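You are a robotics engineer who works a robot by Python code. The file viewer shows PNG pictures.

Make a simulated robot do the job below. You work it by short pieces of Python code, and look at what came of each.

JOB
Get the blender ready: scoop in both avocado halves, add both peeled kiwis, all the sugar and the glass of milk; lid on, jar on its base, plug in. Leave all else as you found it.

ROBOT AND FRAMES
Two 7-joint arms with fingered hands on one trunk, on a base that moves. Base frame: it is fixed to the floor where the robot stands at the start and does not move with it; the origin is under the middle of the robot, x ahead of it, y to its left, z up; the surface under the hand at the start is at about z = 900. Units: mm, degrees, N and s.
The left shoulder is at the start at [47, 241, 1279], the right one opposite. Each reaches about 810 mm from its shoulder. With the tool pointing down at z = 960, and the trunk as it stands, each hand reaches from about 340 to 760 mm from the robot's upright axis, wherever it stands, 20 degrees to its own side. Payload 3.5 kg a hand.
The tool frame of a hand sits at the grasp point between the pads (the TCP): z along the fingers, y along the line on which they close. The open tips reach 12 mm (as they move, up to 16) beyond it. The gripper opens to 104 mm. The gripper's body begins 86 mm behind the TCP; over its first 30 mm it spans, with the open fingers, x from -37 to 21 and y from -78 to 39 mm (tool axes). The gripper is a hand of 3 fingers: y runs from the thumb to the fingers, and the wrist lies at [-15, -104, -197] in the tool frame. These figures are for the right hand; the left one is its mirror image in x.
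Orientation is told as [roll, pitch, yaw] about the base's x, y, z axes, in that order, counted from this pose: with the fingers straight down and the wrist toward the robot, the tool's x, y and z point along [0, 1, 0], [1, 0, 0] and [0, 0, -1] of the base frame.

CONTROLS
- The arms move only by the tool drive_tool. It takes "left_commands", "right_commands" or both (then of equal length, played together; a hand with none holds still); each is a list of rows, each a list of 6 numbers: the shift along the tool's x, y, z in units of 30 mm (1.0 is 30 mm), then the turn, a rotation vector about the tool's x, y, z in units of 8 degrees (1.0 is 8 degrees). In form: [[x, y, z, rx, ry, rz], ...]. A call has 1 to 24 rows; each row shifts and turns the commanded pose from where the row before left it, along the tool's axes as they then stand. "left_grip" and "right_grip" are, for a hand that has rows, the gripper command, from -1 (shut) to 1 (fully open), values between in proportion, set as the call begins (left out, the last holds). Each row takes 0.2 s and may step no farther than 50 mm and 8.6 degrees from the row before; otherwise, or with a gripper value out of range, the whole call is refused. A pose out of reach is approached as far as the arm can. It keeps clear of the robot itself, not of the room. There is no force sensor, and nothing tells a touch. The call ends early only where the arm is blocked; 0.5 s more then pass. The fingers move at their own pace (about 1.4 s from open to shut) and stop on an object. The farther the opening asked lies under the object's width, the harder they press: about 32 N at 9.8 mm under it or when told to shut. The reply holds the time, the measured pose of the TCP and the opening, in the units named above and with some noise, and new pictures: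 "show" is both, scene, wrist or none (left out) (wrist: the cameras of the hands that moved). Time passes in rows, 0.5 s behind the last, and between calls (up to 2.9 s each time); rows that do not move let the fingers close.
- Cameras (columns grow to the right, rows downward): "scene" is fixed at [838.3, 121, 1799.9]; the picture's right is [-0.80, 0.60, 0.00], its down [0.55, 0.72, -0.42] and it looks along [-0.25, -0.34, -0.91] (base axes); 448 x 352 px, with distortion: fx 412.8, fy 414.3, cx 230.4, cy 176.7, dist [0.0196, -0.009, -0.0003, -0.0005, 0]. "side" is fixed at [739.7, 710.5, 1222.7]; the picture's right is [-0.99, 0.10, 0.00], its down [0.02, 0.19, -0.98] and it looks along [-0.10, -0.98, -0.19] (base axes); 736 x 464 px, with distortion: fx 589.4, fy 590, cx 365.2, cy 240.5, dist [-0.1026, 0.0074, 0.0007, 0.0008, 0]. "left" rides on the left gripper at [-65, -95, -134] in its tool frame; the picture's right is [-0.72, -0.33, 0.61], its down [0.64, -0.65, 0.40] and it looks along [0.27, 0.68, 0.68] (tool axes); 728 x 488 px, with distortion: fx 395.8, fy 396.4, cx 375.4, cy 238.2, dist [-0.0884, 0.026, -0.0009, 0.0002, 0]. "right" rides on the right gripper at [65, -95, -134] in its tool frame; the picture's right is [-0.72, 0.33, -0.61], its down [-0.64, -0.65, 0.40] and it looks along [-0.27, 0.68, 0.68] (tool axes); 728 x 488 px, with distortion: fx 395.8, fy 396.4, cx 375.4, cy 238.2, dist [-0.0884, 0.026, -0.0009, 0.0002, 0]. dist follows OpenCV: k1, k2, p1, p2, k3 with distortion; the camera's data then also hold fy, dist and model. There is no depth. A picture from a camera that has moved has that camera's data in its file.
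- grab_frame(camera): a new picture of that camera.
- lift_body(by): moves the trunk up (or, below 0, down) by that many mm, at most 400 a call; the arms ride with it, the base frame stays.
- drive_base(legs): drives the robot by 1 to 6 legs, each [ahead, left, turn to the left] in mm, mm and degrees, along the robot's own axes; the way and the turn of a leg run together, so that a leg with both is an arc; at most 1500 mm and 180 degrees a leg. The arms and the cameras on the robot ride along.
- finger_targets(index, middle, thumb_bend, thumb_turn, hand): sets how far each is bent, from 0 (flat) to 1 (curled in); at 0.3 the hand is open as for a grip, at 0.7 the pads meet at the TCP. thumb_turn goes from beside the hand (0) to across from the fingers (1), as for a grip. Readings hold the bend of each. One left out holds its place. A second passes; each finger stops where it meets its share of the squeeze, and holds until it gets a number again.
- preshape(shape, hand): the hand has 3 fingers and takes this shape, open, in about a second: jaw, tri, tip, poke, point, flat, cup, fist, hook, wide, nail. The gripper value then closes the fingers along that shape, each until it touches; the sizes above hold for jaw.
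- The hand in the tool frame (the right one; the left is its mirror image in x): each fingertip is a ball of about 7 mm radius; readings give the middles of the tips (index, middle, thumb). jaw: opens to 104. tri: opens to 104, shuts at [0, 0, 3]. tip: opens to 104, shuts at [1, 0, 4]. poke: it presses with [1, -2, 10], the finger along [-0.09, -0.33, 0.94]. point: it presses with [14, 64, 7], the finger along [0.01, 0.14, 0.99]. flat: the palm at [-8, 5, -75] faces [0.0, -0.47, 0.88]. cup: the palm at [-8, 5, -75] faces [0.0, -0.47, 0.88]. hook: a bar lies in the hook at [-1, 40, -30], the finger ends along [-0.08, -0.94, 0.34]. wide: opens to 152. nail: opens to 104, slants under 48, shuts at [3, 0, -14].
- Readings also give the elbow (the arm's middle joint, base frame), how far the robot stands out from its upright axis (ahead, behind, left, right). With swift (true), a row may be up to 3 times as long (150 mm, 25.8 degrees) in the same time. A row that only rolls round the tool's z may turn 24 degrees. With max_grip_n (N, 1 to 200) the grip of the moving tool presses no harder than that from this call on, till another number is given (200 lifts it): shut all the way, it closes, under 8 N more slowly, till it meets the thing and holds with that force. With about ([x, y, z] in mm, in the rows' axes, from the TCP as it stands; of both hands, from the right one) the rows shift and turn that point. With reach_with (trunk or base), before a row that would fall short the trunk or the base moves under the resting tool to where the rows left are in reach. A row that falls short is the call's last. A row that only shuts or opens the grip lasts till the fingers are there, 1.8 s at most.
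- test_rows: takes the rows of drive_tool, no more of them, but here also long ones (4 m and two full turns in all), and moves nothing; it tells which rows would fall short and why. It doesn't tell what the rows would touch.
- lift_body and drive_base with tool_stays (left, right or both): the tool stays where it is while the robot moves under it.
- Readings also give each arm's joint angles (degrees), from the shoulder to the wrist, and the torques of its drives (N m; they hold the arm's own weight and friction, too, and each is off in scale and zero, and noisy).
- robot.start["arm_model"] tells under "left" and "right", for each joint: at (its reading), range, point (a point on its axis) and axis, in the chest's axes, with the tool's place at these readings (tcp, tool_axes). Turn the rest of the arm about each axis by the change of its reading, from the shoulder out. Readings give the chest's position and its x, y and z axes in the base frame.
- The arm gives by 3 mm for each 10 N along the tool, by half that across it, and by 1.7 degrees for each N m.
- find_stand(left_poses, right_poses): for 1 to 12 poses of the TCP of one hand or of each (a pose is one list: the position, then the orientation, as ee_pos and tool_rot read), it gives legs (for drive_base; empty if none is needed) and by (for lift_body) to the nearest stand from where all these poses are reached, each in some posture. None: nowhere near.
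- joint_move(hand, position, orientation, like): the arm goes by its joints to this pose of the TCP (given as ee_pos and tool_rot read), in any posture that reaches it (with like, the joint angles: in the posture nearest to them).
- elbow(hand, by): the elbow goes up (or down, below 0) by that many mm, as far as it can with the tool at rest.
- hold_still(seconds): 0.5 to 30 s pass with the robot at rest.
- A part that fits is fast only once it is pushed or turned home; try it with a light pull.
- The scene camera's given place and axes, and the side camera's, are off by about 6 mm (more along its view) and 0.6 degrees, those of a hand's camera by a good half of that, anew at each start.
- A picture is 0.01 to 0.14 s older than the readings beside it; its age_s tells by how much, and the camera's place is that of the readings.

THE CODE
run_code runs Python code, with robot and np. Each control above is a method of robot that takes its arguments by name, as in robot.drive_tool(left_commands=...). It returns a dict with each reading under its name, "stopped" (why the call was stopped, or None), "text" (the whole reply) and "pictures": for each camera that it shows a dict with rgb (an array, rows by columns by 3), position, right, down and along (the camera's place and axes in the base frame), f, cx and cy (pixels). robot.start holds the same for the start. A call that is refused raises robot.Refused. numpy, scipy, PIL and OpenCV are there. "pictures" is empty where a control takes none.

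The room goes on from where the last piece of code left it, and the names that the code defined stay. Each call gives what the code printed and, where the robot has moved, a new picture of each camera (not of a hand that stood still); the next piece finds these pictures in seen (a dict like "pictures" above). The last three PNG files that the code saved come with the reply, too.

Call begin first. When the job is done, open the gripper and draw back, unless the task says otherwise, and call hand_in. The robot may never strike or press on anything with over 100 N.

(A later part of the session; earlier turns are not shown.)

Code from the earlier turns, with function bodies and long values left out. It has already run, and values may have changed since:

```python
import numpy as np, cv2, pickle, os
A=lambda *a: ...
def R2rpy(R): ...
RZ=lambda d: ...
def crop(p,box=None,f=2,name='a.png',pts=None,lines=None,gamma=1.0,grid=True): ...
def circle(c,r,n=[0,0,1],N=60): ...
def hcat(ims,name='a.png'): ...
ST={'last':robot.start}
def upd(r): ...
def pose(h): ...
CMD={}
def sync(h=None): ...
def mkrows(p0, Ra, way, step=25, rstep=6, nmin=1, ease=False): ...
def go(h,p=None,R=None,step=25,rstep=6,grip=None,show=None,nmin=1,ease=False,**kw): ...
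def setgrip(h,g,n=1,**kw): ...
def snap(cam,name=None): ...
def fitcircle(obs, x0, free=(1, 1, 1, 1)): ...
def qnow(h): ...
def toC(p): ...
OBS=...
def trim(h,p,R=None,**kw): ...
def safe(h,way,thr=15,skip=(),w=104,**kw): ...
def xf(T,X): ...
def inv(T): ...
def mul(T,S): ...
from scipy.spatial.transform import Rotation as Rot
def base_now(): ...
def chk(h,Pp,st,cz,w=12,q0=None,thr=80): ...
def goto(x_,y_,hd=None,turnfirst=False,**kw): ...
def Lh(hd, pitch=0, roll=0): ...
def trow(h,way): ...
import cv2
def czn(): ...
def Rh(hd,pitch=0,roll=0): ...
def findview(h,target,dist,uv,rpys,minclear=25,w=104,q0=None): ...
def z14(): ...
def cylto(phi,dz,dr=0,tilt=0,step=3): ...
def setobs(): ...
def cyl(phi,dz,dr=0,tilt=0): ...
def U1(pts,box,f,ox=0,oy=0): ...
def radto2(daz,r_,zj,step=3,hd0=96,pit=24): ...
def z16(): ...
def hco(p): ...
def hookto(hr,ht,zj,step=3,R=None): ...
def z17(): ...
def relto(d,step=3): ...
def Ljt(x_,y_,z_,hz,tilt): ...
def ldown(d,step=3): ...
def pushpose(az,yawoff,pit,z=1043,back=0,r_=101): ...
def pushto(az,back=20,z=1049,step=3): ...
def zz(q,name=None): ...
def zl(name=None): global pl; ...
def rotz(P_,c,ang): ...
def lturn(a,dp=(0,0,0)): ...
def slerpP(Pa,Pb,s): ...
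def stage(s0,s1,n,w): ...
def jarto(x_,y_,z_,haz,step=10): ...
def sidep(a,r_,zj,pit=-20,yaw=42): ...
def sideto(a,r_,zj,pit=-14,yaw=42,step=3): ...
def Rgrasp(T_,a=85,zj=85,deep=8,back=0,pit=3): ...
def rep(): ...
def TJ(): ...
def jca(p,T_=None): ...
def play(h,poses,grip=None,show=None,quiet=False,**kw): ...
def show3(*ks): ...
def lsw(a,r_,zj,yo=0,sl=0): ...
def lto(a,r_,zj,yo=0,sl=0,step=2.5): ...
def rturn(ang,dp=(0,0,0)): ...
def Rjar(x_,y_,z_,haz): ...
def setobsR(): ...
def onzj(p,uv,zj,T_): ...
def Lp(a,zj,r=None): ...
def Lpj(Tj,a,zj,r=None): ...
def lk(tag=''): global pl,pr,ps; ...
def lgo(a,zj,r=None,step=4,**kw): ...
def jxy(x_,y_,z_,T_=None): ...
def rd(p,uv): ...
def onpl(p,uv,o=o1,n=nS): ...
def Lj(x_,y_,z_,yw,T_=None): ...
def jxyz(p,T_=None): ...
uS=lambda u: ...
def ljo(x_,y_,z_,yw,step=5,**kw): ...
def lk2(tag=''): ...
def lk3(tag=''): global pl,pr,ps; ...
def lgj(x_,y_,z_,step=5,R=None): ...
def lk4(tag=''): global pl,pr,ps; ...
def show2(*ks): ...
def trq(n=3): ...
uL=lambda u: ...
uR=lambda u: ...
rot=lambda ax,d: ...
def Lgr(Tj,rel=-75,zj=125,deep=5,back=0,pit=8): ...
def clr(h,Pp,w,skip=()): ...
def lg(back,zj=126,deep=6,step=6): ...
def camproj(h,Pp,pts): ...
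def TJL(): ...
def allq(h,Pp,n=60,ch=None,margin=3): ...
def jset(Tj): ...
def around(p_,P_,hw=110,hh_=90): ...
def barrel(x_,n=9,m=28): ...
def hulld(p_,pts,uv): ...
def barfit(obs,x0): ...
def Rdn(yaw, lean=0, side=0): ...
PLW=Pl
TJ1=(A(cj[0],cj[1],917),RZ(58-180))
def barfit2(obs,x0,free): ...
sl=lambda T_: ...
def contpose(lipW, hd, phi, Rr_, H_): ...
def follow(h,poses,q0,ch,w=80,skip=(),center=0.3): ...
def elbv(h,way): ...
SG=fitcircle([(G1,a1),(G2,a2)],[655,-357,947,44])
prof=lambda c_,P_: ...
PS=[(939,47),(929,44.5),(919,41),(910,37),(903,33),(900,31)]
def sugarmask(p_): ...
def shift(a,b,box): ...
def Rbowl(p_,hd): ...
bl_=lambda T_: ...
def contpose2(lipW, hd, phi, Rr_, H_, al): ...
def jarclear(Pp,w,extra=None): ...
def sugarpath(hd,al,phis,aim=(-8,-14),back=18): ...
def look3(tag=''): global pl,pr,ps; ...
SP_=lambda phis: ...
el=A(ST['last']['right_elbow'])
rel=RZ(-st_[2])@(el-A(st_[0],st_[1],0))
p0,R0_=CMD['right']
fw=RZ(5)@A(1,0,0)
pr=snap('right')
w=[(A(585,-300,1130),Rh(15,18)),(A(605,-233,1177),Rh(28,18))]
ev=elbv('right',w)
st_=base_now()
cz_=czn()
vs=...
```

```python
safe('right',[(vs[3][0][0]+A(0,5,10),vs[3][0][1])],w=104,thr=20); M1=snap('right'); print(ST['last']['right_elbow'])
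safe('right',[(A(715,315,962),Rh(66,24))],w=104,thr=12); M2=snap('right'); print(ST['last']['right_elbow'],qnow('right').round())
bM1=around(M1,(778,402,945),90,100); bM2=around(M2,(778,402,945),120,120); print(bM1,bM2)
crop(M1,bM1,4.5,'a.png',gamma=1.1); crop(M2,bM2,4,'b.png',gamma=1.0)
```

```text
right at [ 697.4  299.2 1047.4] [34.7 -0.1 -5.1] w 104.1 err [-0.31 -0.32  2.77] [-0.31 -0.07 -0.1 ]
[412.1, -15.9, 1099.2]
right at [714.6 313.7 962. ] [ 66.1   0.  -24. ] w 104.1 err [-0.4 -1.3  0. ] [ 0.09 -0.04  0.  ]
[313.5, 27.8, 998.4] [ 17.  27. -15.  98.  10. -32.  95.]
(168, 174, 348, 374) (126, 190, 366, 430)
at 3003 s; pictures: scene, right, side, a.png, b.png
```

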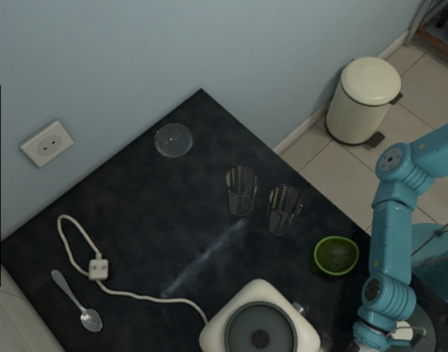

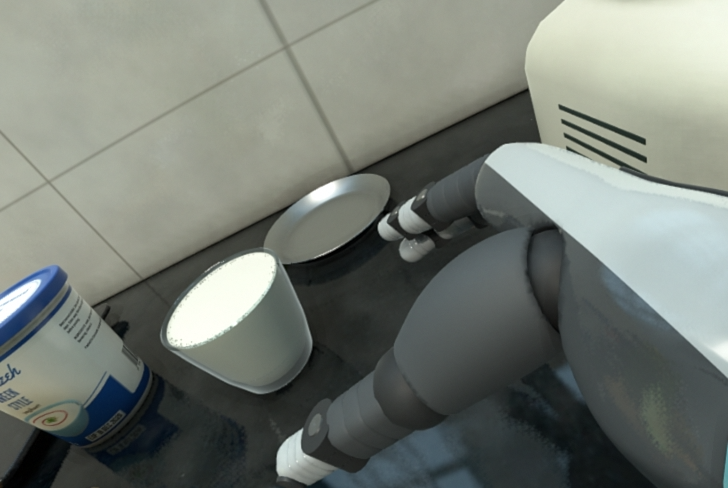

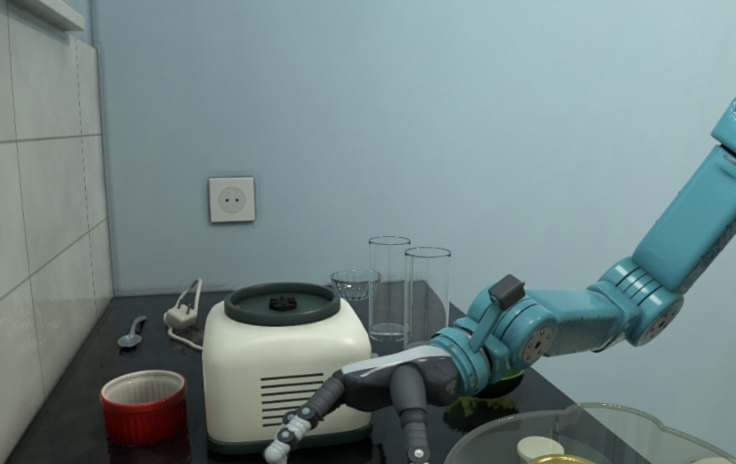

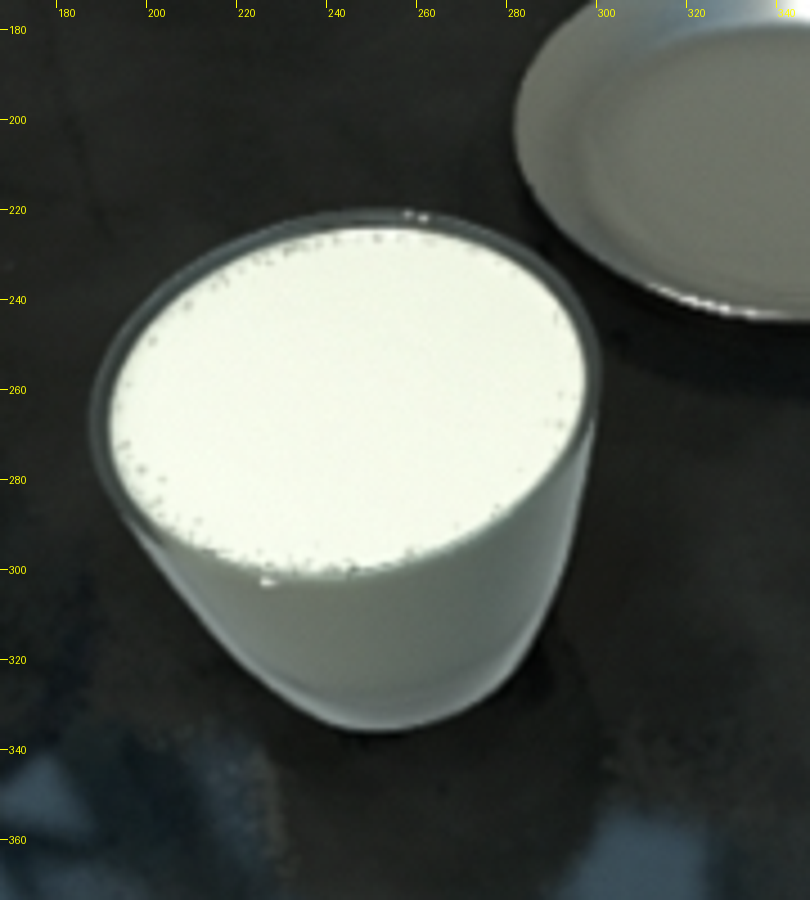

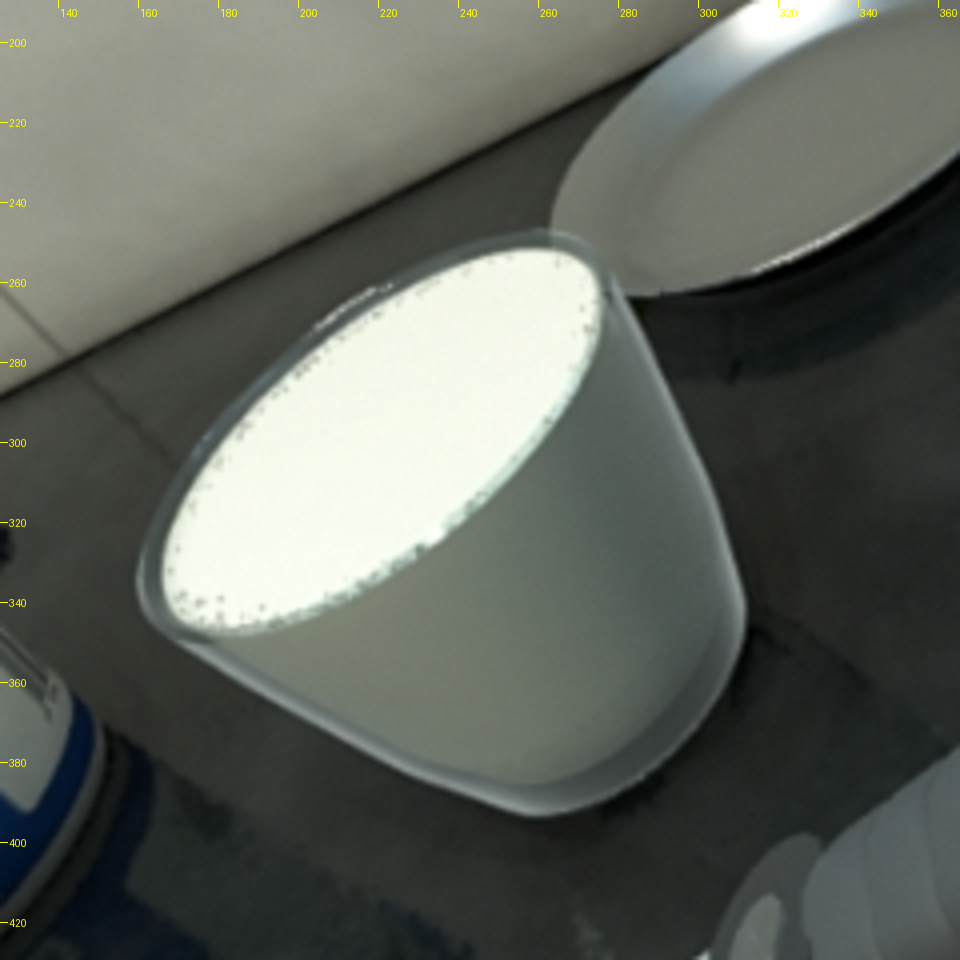

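```python
o1=U1([(90,425),(110,340),(180,265),(280,220),(380,208),(480,222),(560,270),(600,350),(597,410)],bM1,4.5)
o2=U1([(137,585),(160,505),(230,410),(320,322),(430,258),(540,229),(595,243),(618,285),(165,635)],bM2,4)
m1=U1([(110,430),(130,350),(200,280),(290,238),(380,228),(470,240),(550,290),(586,375),(560,460),(480,532),(380,572),(290,578),(190,550),(130,495)],bM1,4.5)
m2=U1([(162,570),(190,490),(260,400),(350,322),(450,265),(530,247),(585,260),(603,305),(570,400),(490,495),(380,580),(250,633),(185,620)],bM2,4)
MR=fitcircle([(M1,o1),(M2,o2)],[778,402,980,38]); MS=fitcircle([(M1,m1),(M2,m2)],[778,402,977,35])
print(fitcircle([(M2,o2)],[MS[0],MS[1],980,38],(0,0,1,1)),fitcircle([(M2,m2)],[MS[0],MS[1],977,35],(0,0,1,1)))
f1=U1([(320,718),(380,731),(450,715),(490,692)],bM1,4.5); f2=U1([(740,645),(725,685),(660,765),(590,805),(545,816)],bM2,4)
MB=fitcircle([(M1,f1),(M2,f2)],[MS[0],MS[1],901,28],(0,0,1,1))
def wallr(p_,uv,c_):
    o,d=rd(p_,uv); t=((c_[:2]-o[:2])@d[:2])/(d[:2]@d[:2]); q=o+d*t; return round(q[2],1),round(np.linalg.norm(q[:2]-c_[:2]),1)
print([wallr(M2,u,MS) for u in U1([(185,645),(300,712),(420,777),(625,300),(675,400),(715,500),(742,590)],bM2,4)])
crop(M2,(150,235,300,360),6.5,'a.png',gamma=1.0,lines=[circle(MR[:3],MR[3]),circle(MS[:3],MS[3])],grid=False)
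crop(M2,(150,235,300,360),6.5,'b.png',gamma=1.6,grid=False)
```

```text
circle [776.94 408.54 964.91  41.79] rms px 1.1349337992913977
circle [775.   407.22 964.47  38.69] rms px 1.085878707054512
circle [775.   407.22 965.95  41.73] rms px 1.1793779371095034
circle [775.   407.22 964.49  38.63] rms px 1.0649239278699814
[775.   407.22 965.95  41.73] [775.   407.22 964.49  38.63]
circle [775.   407.22 901.    26.96] rms px 0.5277030794448018
[(np.float64(960.7), np.float64(39.8)), (np.float64(939.2), np.float64(36.0)), (np.float64(914.7), np.float64(31.3)), (np.float64(957.2), np.float64(40.8)), (np.float64(936.7), np.float64(37.7)), (np.float64(915.6), np.float64(33.0)), (np.float64(896.4), np.float64(27.1))]
at 3003 s; pictures: a.png, b.png
```

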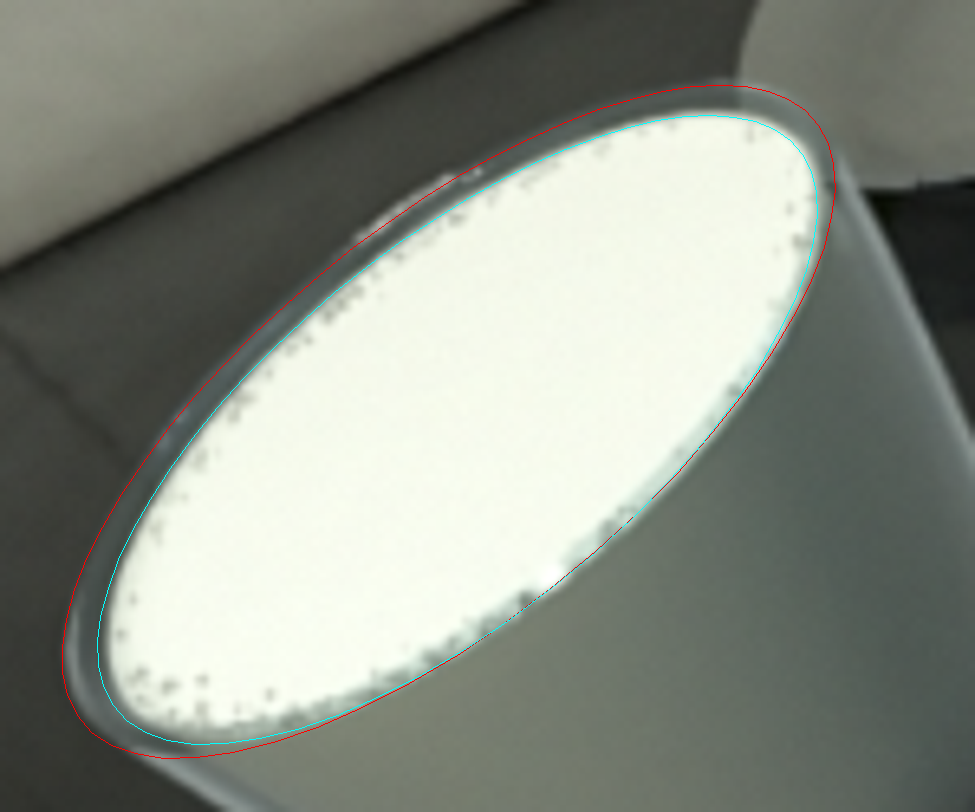

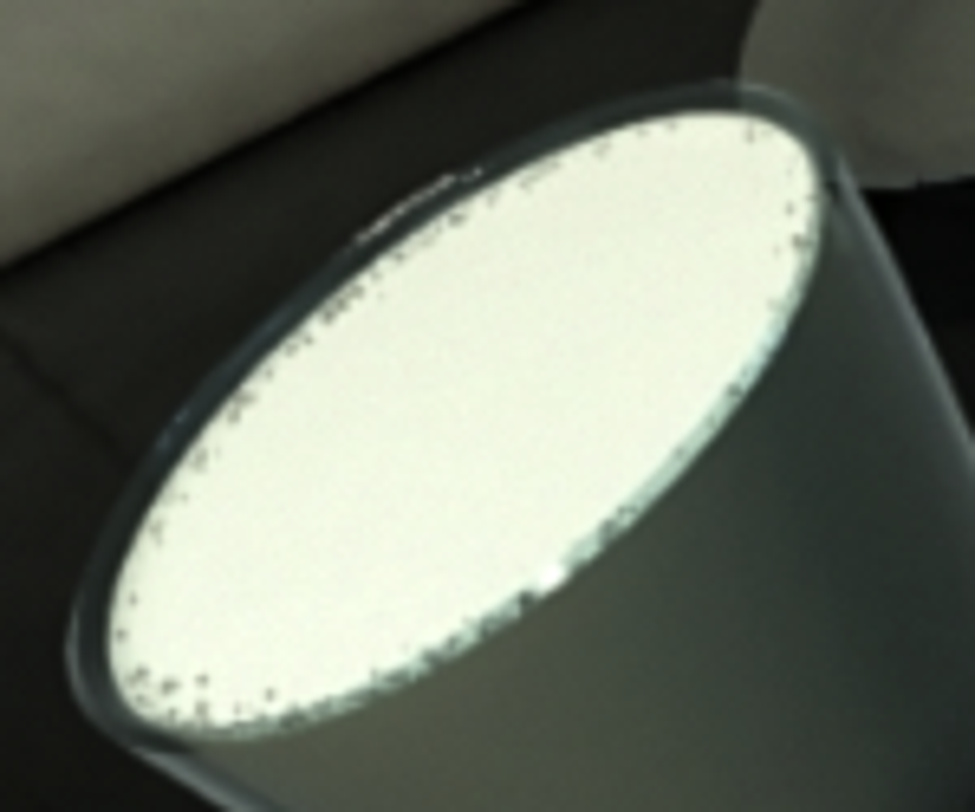

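```python
OBS['milk']=(775.5,407.5,42,967); TM0=(A(775.5,407.5,900),RZ(65)); GinM=(A(-2,0,44),Rh(0,20)); MinR=inv(GinM)
PM=[(966,41.7),(950,39),(935,36.3),(915,32),(901,27.5)]
glpts=np.vstack([circle(A(0,0,z_-900),r_,N=24) for z_,r_ in PM])
def milkpath(phis,hd=65,al=62):
    d_=RZ(hd+al)@A(1,0,0); out=[]
    for ph in phis:
        lp=TJ1[0]+A(-9,-5,174+np.interp(ph,[0,20,45,60,75,130],[76,65,49,36,24,18]))-d_*np.interp(ph,[0,20,50,130],[0,2,12,10])
        out.append(contpose2(lp,hd,ph,41.7,66,al))
    return out
cs=milkpath(range(0,126,8)); ps2=[mul(c_,GinM) for c_ in cs]
print([jarclear(p_,76,xf(c_,glpts)) for p_,c_ in zip(ps2,cs)])
Pg=mul(TM0,GinM); fw=RZ(65)@A(1,0,0)
way=[(Pg[0]-fw*50+A(0,0,4),Pg[1]),Pg,(Pg[0]+A(0,0,100),Pg[1]),(Pg[0]+A(0,0,201),Pg[1])]+ps2
print(trow('right',way).split('\n')[0]); print(cs[0][0],ps2[0][0])
wr,mg,qs,cl=follow('right',mkrows(*CMD['right'],way,30,8),qnow('right'),None,skip=('jar','jarh','milk'),center=0); print(wr,mg.round(),cl); print(qs[::4].round())
safe('left',[PLW])
safe('right',way[:1],w=104,thr=10,skip=('milk',),step=10); trim('right',*way[0])
M3=snap('right'); print(ST['last']['right_elbow'])
ml=lambda T_: [xf(T_,circle(A(0,0,z_-900),r_)) for z_,r_ in (PM[0],PM[-1])]
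crop(M3,(150,170,480,488),3,'a.png',lines=ml(TM0),grid=False)
```

```text
[(10, 'cont'), (11, 'cont'), (11, 'cont'), (11, 'cont'), (9, 'cont'), (11, 'cont'), (14, 'cont'), (17, 'cont'), (18, 'hand11'), (15, 'hand11'), (15, 'hand11'), (17, 'hand11'), (19, 'hand11'), (21, 'hand11'), (23, 'hand11'), (24, 'hand10')]
every row is in reach
[ 647.02  500.23 1101.  ] [ 646.18  498.42 1145.  ]
0.013397950975255889 [ 86.  24.  74.  33. 117.  44.  70.] {'counter': (26, 'hand8'), 'base': (26, 'hand5'), 'plate': (28, 'hand8'), 'knob': (18, 'fore0.8')}
[[ 20.  24. -16.  93.   8. -30.  95.]
 [ 32.  10. -17.  71.   0. -21.  94.]
 [ 36.  14. -17.  86.   5. -39.  94.]
 [ 45.  15. -17.  94.  10. -55.  93.]
 [ 39.   6. -23. 107.  -5. -66. 100.]
 [ 40.   5. -33. 111. -18. -71.  95.]
 [ 45.  11. -45. 110. -28. -71.  81.]
 [ 51.  14. -58. 107. -39. -70.  67.]
 [ 57.  16. -70. 104. -46. -68.  49.]]
left at [ 472.1  695.  1109.2] [-60.1   0.   20. ] w 101.4 err [1.15 1.47 1.24] [-0.09 -0.03 -0.  ]
right at [752.7 361.  947.9] [ 69.6  -0.2 -24.9] w 104.1 err [-0.82  0.63 -0.1 ] [-0.45 -0.01  0.1 ]
right at [755.  358.4 948.2] [ 70.2   0.2 -24.9] w 104.1 err [ 0.65 -1.34  0.1 ] [-0.18  0.08  0.2 ]
[339.1, 84.5, 996.0]
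at 3007 s; pictures: scene, right, left, side, a.png
```

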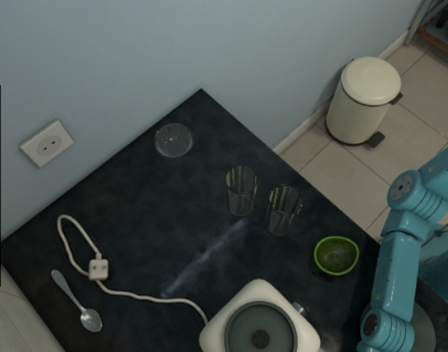

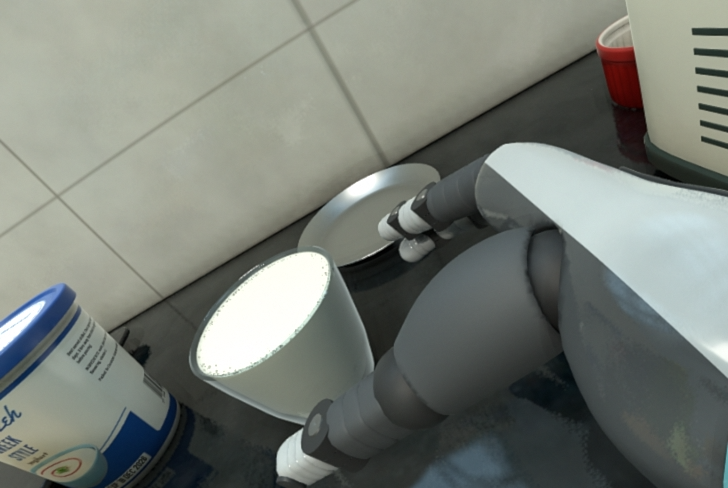

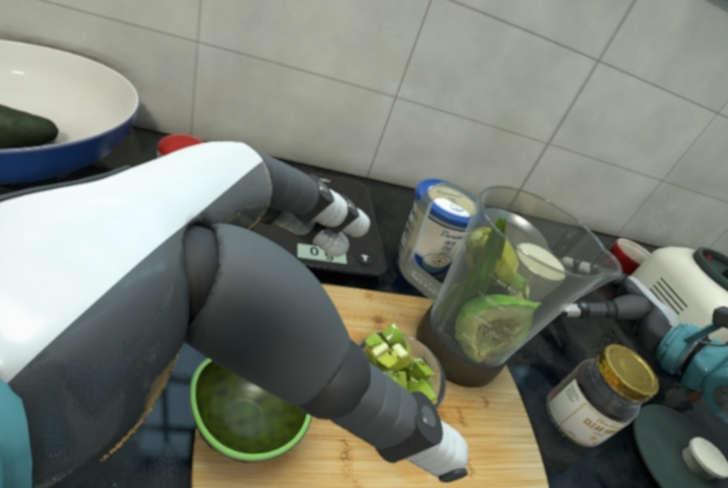

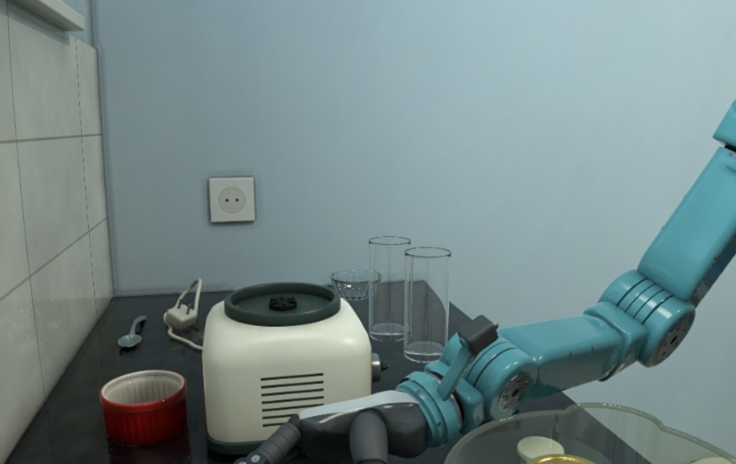

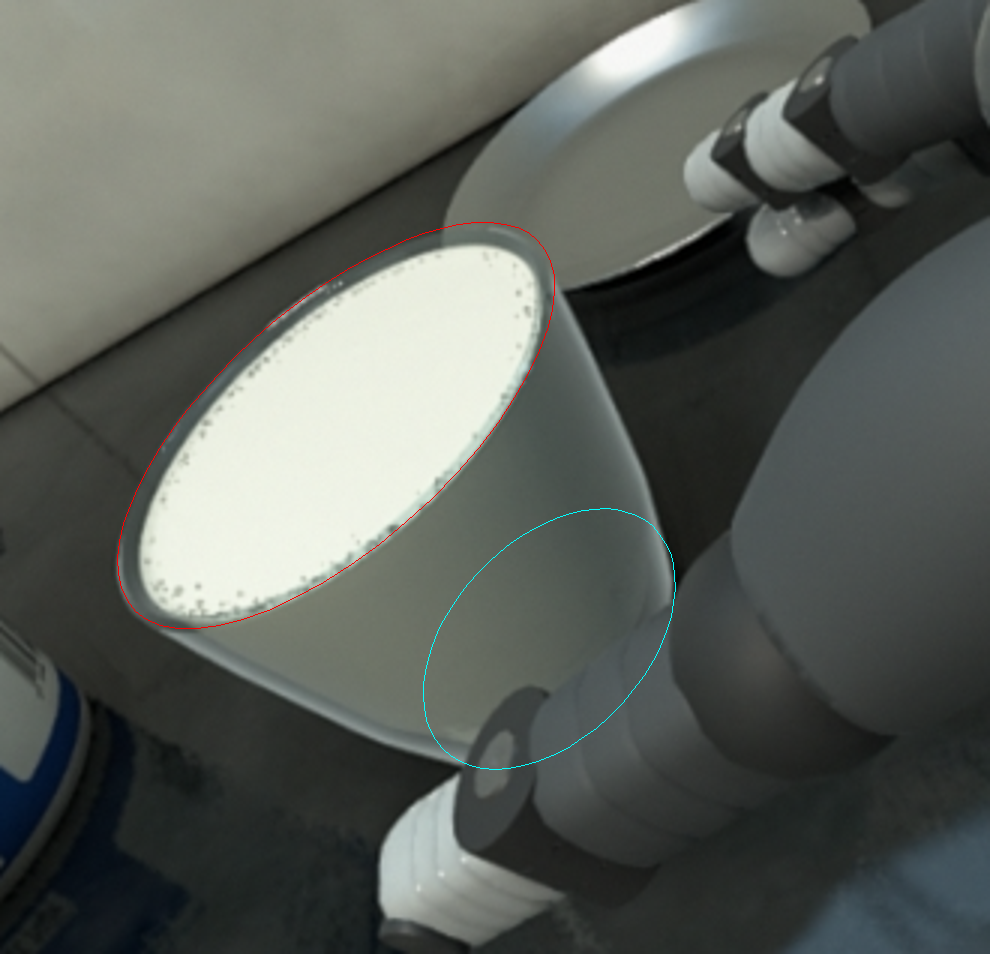

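```python
def avgpose(h,n=3):
    ps_=[pose(h)]
    for i in range(n-1): upd(robot.hold_still(seconds=0.5)); ps_.append(pose(h))
    return np.mean([p_[0] for p_ in ps_],0),Rot.from_matrix([p_[1] for p_ in ps_]).mean().as_matrix()
go('right',Pg[0]-fw*20,Pg[1],step=6); go('right',Pg[0],Pg[1],step=4)
Pn=avgpose('right'); print(Pn[0],Pg[0],R2rpy(Pn[1]),R2rpy(Pg[1]),ST['last']['right_elbow'])
M4=snap('right'); bM4=(200,170,480,450)
crop(M4,bM4,3.6,'a.png',lines=ml(TM0)[:1],grid=False); crop(M4,bM4,3.6,'b.png',grid=False)
```

```text
right at [766.3 387.6 944.5] [ 69.9  -0.4 -24.8] w 104.1 err [0.1  0.04 0.5 ] [-0.26 -0.32  0.2 ]
right at [773.4 406.4 944.7] [ 69.9  -0.4 -24.8] w 104.1 err [-1.25  0.71  0.7 ] [-0.26 -0.32  0.2 ]
[773.47 406.2  944.9 ] [774.65 405.69 944.  ] [ 69.9  -0.4 -24.8] [ 70.   0. -25.] [357.8, 135.5, 1005.9]
at 3011 s; pictures: scene, right, side, a.png, b.png
```

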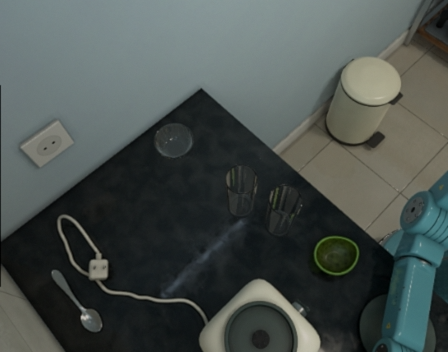

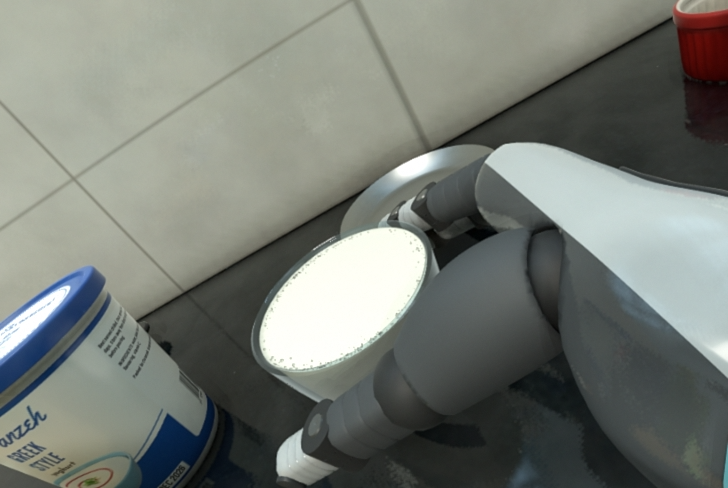

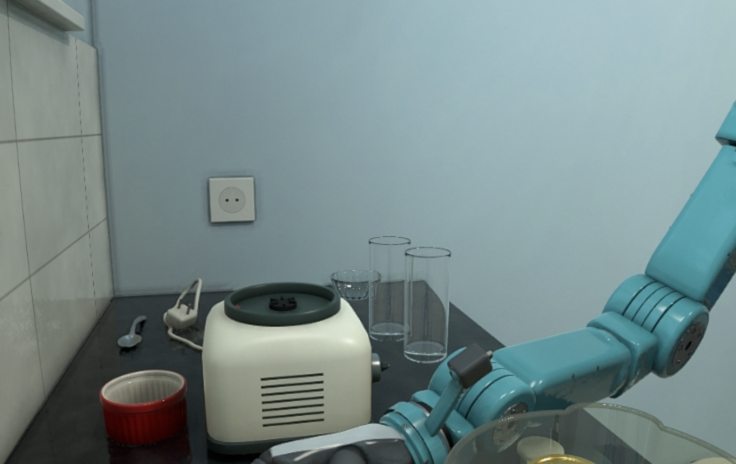

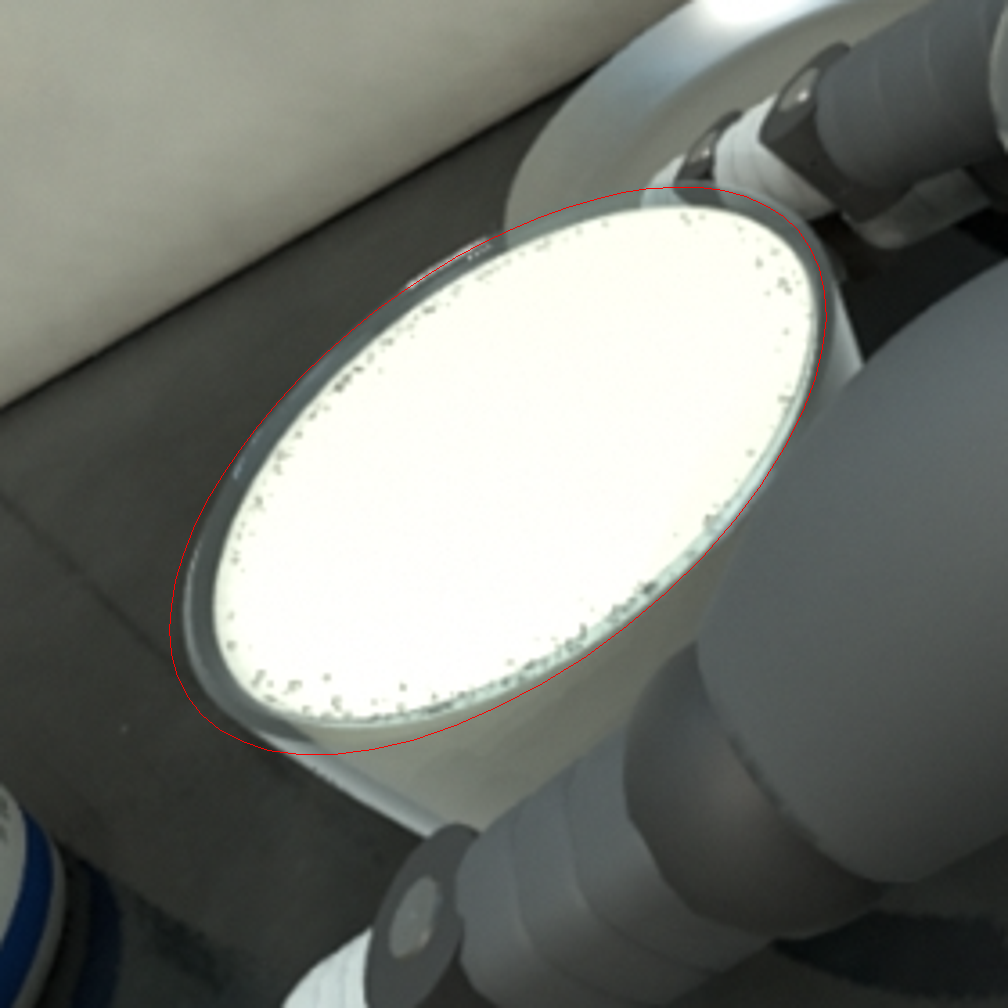

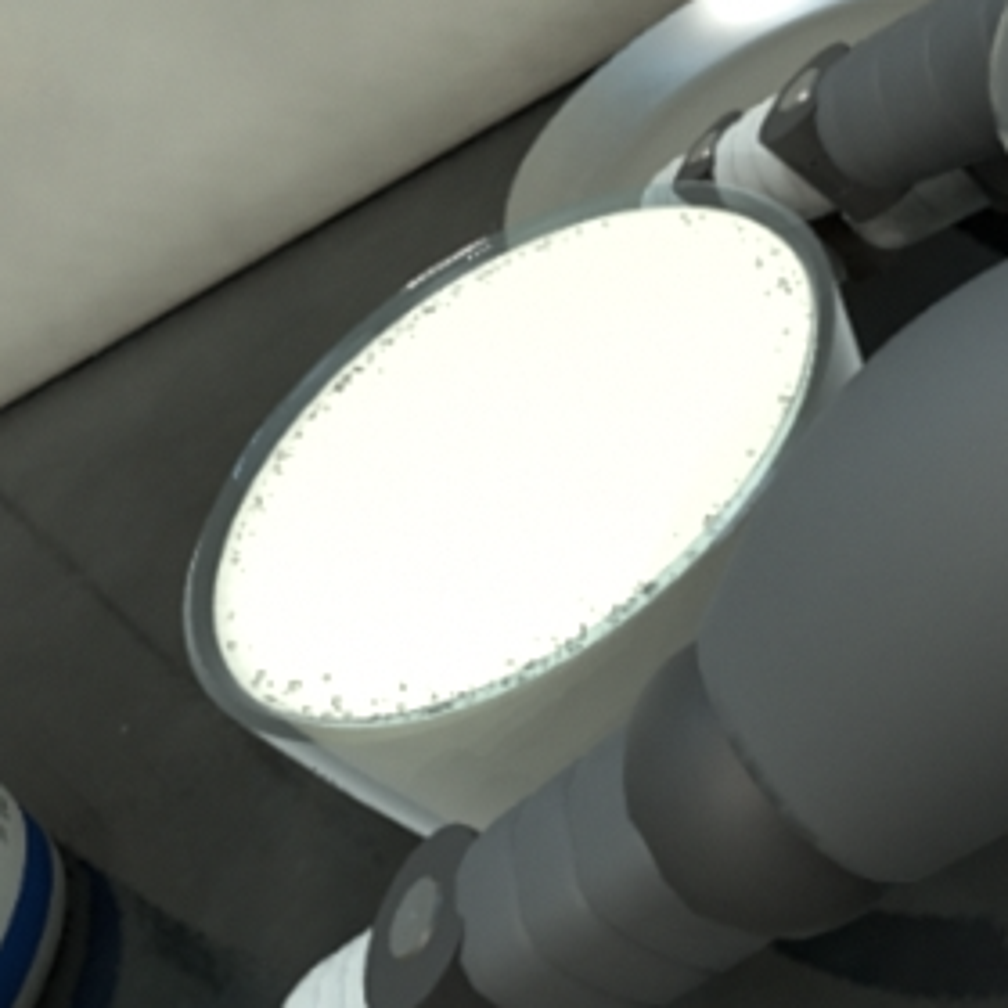

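```python
def milkedge(p_,seed=(340,300)):
    g=cv2.cvtColor(p_['rgb'],cv2.COLOR_RGB2GRAY); v=np.median(g[seed[1]-8:seed[1]+8,seed[0]-8:seed[0]+8])
    m=(g>0.75*v).astype(np.uint8); n,lab=cv2.connectedComponents(m,connectivity=4); m=(lab==lab[seed[1],seed[0]]).astype(np.uint8)
    m=cv2.morphologyEx(m,cv2.MORPH_CLOSE,np.ones((5,5),np.uint8)); m=cv2.morphologyEx(m,cv2.MORPH_OPEN,cv2.getStructuringElement(cv2.MORPH_ELLIPSE,(25,25)))
    c_=max(cv2.findContours(m,cv2.RETR_EXTERNAL,cv2.CHAIN_APPROX_NONE)[0],key=len)[:,0].astype(float); return c_
e4=milkedge(M4); print(cv2.fitEllipse(e4.astype(np.float32)))
for x0,fr in [([775.5,407.5,964.5,38.3],(1,1,0,1)),([775.5,407.5,964.5,38.3],(1,1,1,0))]:
    c_=fitcircle([(M4,e4[::12])],x0,fr); print(RZ(-65)@(c_[:3]-pose('right')[0]))
e3=milkedge(M3,(263,315)); c_=fitcircle([(M4,e4[::12]),(M3,e3[::12]),(M2,milkedge(M2,(222,300))[::12]),(M1,milkedge(M1,(245,262))[::12])],[775.5,407.5,964.5,38.3]); print(RZ(-65)@(c_[:3]-Pn[0]))
```

```text
((342.6828308105469, 298.6236572265625), (102.13264465332031, 192.6029052734375), 52.746585845947266)
circle [775.86 405.85 964.5   37.94] rms px 0.6823137250338484
[ 0.86 -2.2  19.5 ]
circle [777.08 406.38 963.69  38.3 ] rms px 0.682314830474198
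[ 1.85 -3.08 18.69]
circle [773.5  405.59 965.73  37.27] rms px 1.2478378766641927
[-0.53 -0.29 20.83]
at 3011 s; pictures: none, as the robot has not moved
```

```python
go('right',CMD['right'][0]+RZ(65)@A(-0.5,-1.5,0),CMD['right'][1],step=1)
setgrip('right',86/52-1,n=3); rep()
def mk(tag):
    global pr
    pr=snap('right'); e=cv2.fitEllipse(milkedge(pr).astype(np.float32)); r=ST['last']
    print(tag,np.round(e[0],1),np.round(e[1],1),round(e[2],1),r['right_gripper_width'],r['right_fingertips'],R2rpy(pose('right')[1]).round(1),r['right_joint torques'][:2])
    return crop(pr,(230,190,470,450),2.6,None,grid=False)
ims=[mk('open')]
setgrip('right',-1,n=8,max_grip_n=3); upd(robot.hold_still(seconds=1)); ims.append(mk('3N'))
hcat(ims,'a.png')
```

```text
right at [774.7 403.2 944.4] [ 69.9  -0.4 -24.8] w 104.1 err [-1.1 -1.4  0.4] [-0.26 -0.32  0.2 ]
right at [774.7 403.3 944.4] [ 69.9  -0.4 -24.8] w 84.3 err [-1.1 -1.3  0.4] [-0.26 -0.32  0.2 ]
R 84.3 [[5.7, 50.3, 4.7], [-10.5, 50.3, 5.0], [0.6, -50.3, 4.1]] [12.11, 0.95, 0.71, 5.59, -0.07, 0.91, -0.01] | L 101.4 [[-5.6, 59.1, 2.1], [10.8, 59.0, 4.0], [0.1, -60.3, 2.5]] [9.7, 1.03, 6.73, 0.56]
open [340.7 299. ] [100.8 192.6] 52.9 84.3 [[5.7, 50.3, 4.7], [-10.5, 50.3, 5.0], [0.6, -50.3, 4.1]] [ 69.9  -0.4 -24.8] [12.11, 0.95]
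right at [774.5 403.3 944.4] [ 69.9  -0.4 -24.8] w 70.2 err [-1.3 -1.3  0.4] [-0.26 -0.32  0.2 ]
3N [341.  298.2] [100.4 191.7] 52.8 70.2 [[5.8, 42.1, 4.0], [-10.8, 38.9, 4.2], [-0.1, -42.5, 3.1]] [ 69.9  -0.4 -24.8] [12.31, 1.04]
at 3018 s; pictures: scene, right, side, a.png
```

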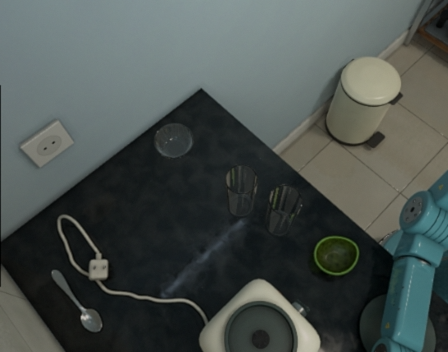

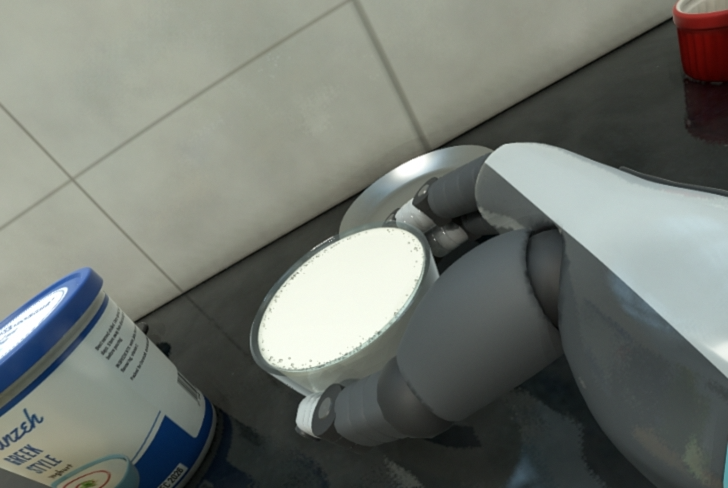

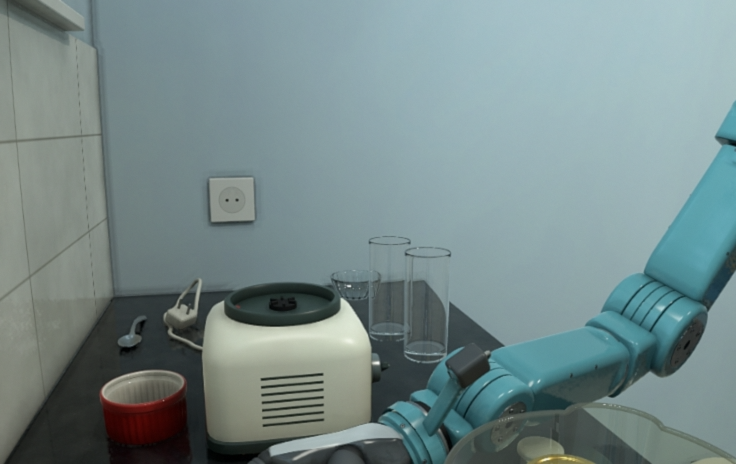

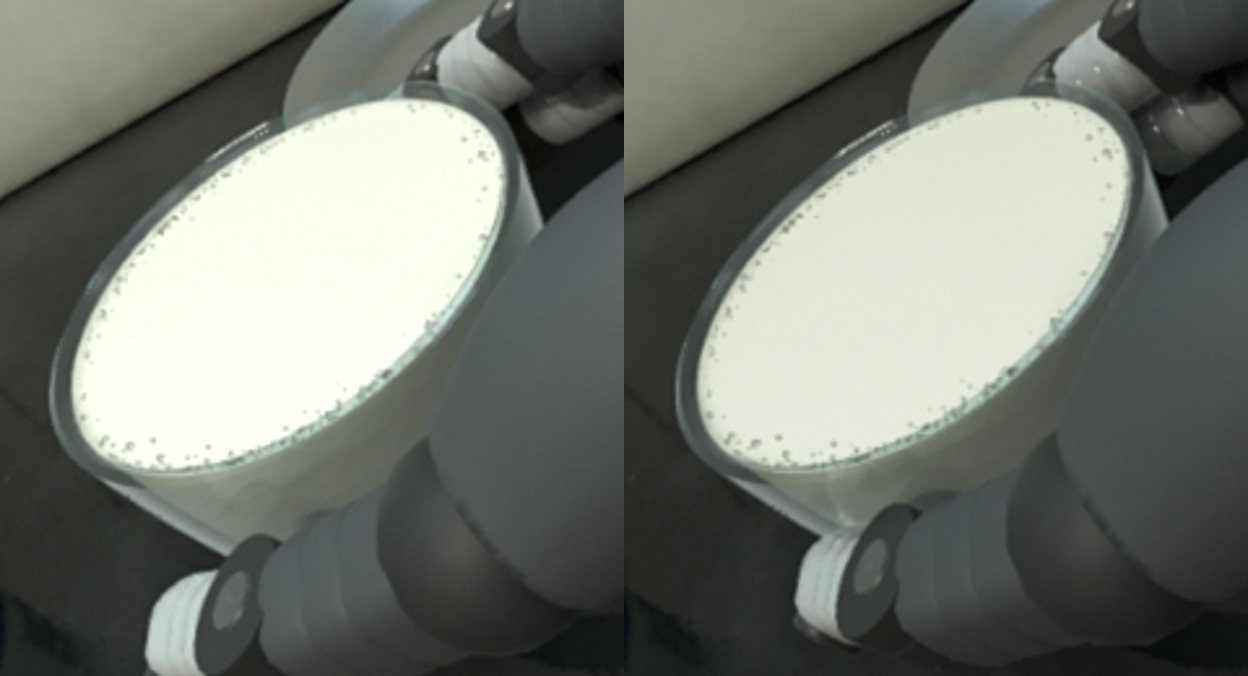

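```python
ims=[]
for f_ in (5,7.5,12):
    setgrip('right',-1,n=4,max_grip_n=f_); upd(robot.hold_still(seconds=1)); im=mk('%gN'%f_)
ims.append(im); M5=pr; PMG=CMD['right']; PMGm=avgpose('right')
def smooth(P0,P1,n=24):
    out=[]
    for i in range(1,n+1):
        t=i/n; s=t-np.sin(2*np.pi*t)/(2*np.pi)
        out.append((P0[0]+(P1[0]-P0[0])*s,Rot.from_rotvec(Rot.from_matrix(P1[1]@P0[1].T).as_rotvec()*s).as_matrix()@P0[1]))
    return out
play('right',smooth(PMG,(PMG[0]+A(0,0,6),PMG[1]),16)); ims.append(mk('lift')); M6=pr
hcat([crop(p_,(235,205,450,420),4.4,None,grid=False) for p_ in (M5,M6)],'a.png')
```

```text
right at [774.5 403.4 944.3] [ 69.9  -0.4 -24.8] w 68.4 err [-1.3 -1.2  0.3] [-0.26 -0.32  0.2 ]
5N [341.3 297.7] [100.4 192. ] 53.0 68.4 [[5.8, 42.1, 4.0], [-10.8, 38.9, 4.2], [0.6, -41.7, 3.4]] [ 69.9  -0.4 -24.8] [12.54, 0.74]
right at [774.7 403.5 944.3] [ 69.9  -0.4 -24.8] w 67.8 err [-1.1 -1.1  0.3] [-0.26 -0.32  0.2 ]
7.5N [341.5 297.8] [100.8 192. ] 52.7 67.8 [[5.8, 42.1, 4.0], [-11.3, 38.6, 4.1], [0.6, -41.7, 3.4]] [ 69.9  -0.4 -24.8] [12.56, 1.15]
right at [774.7 403.4 944. ] [ 69.9  -0.4 -24.8] w 65.7 err [-1.1 -1.2  0. ] [-0.26 -0.32  0.2 ]
12N [341.8 297.2] [100.9 192.7] 53.2 65.7 [[7.2, 41.1, 4.1], [-11.3, 38.6, 4.1], [-0.4, -40.8, 2.5]] [ 69.9  -0.4 -24.8] [13.11, 1.34]
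right at [776.5 404.4 949. ] [ 69.9  -0.4 -24.8] w 64.9 err [ 0.7 -0.2 -1. ] [-0.26 -0.32  0.2 ]
lift [344.  298.5] [101.5 193. ] 52.8 64.9 [[7.2, 41.1, 4.1], [-11.3, 38.6, 4.1], [-2.0, -40.9, 3.1]] [ 69.9  -0.4 -24.8] [14.62, 0.56]
at 3028 s; pictures: scene, right, side, a.png
```

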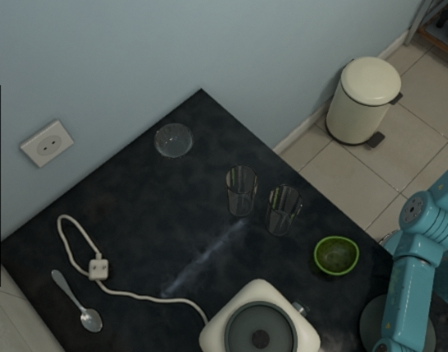

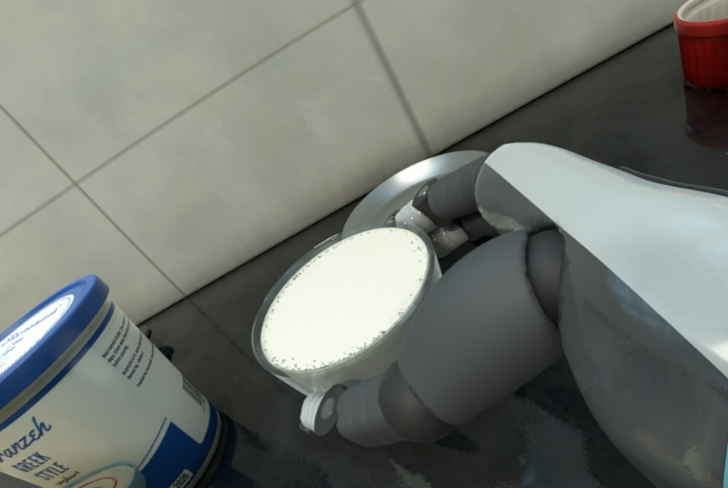

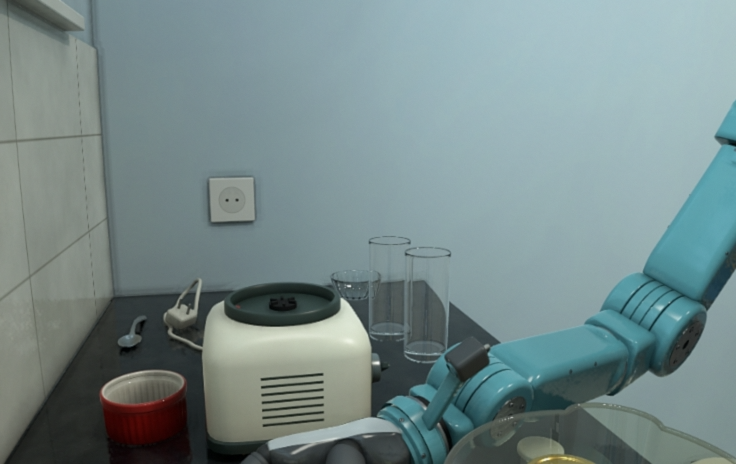

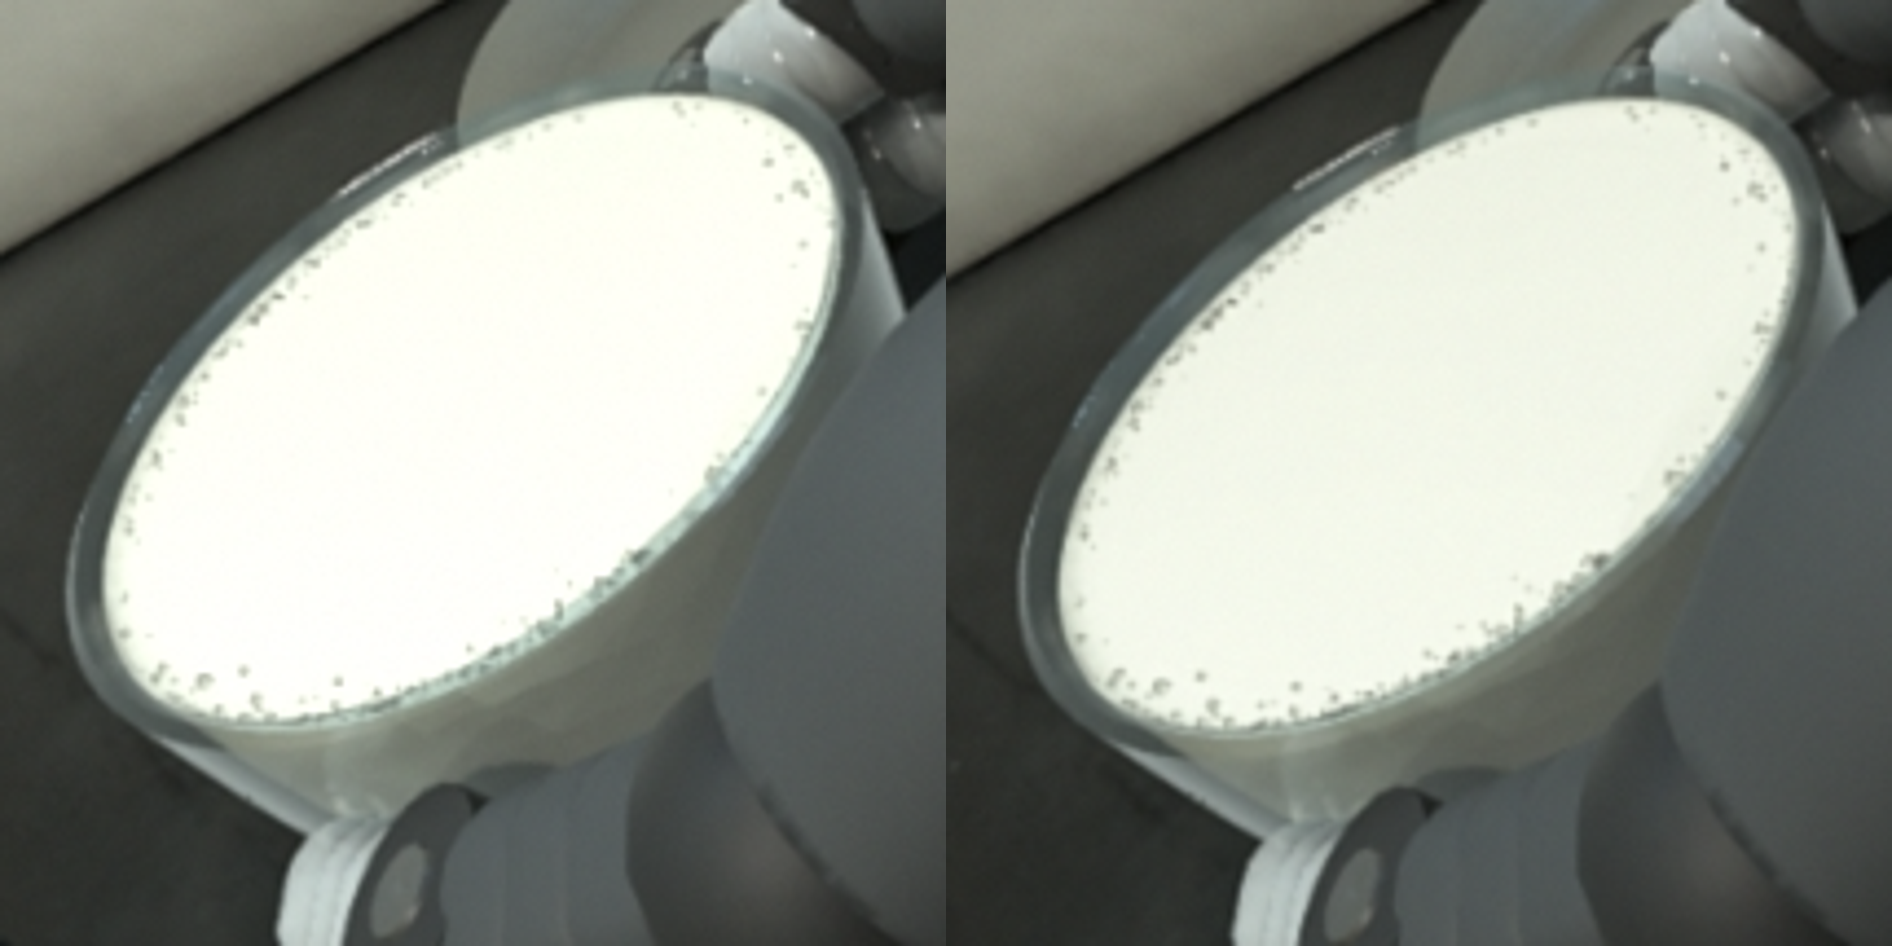

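```python
def tiltto(P_,az,ang): return (P_[0],rot(RZ(az+90)@A(1,0,0),ang)@P_[1])
play('right',smooth(CMD['right'],tiltto((CMD['right'][0]+A(0,0,4),CMD['right'][1]),40,1.7),16)); mk('lev'); M7=pr
hcat([crop(p_,(235,205,450,420),4.4,None,grid=False) for p_ in (M5,M7)],'a.png')
```

```text
right at [775.3 403.6 954.4] [ 68.5   0.6 -24.7] w 64.8 err [-0.5 -1.   0.4] [-0.01 -0.12  0.31]
lev [344.1 298.2] [105.7 192.1] 53.6 64.8 [[7.2, 41.1, 4.1], [-11.3, 38.6, 4.1], [-2.0, -40.9, 3.1]] [ 68.5   0.6 -24.7] [14.61, 0.58]
at 3032 s; pictures: scene, right, side, a.png
```

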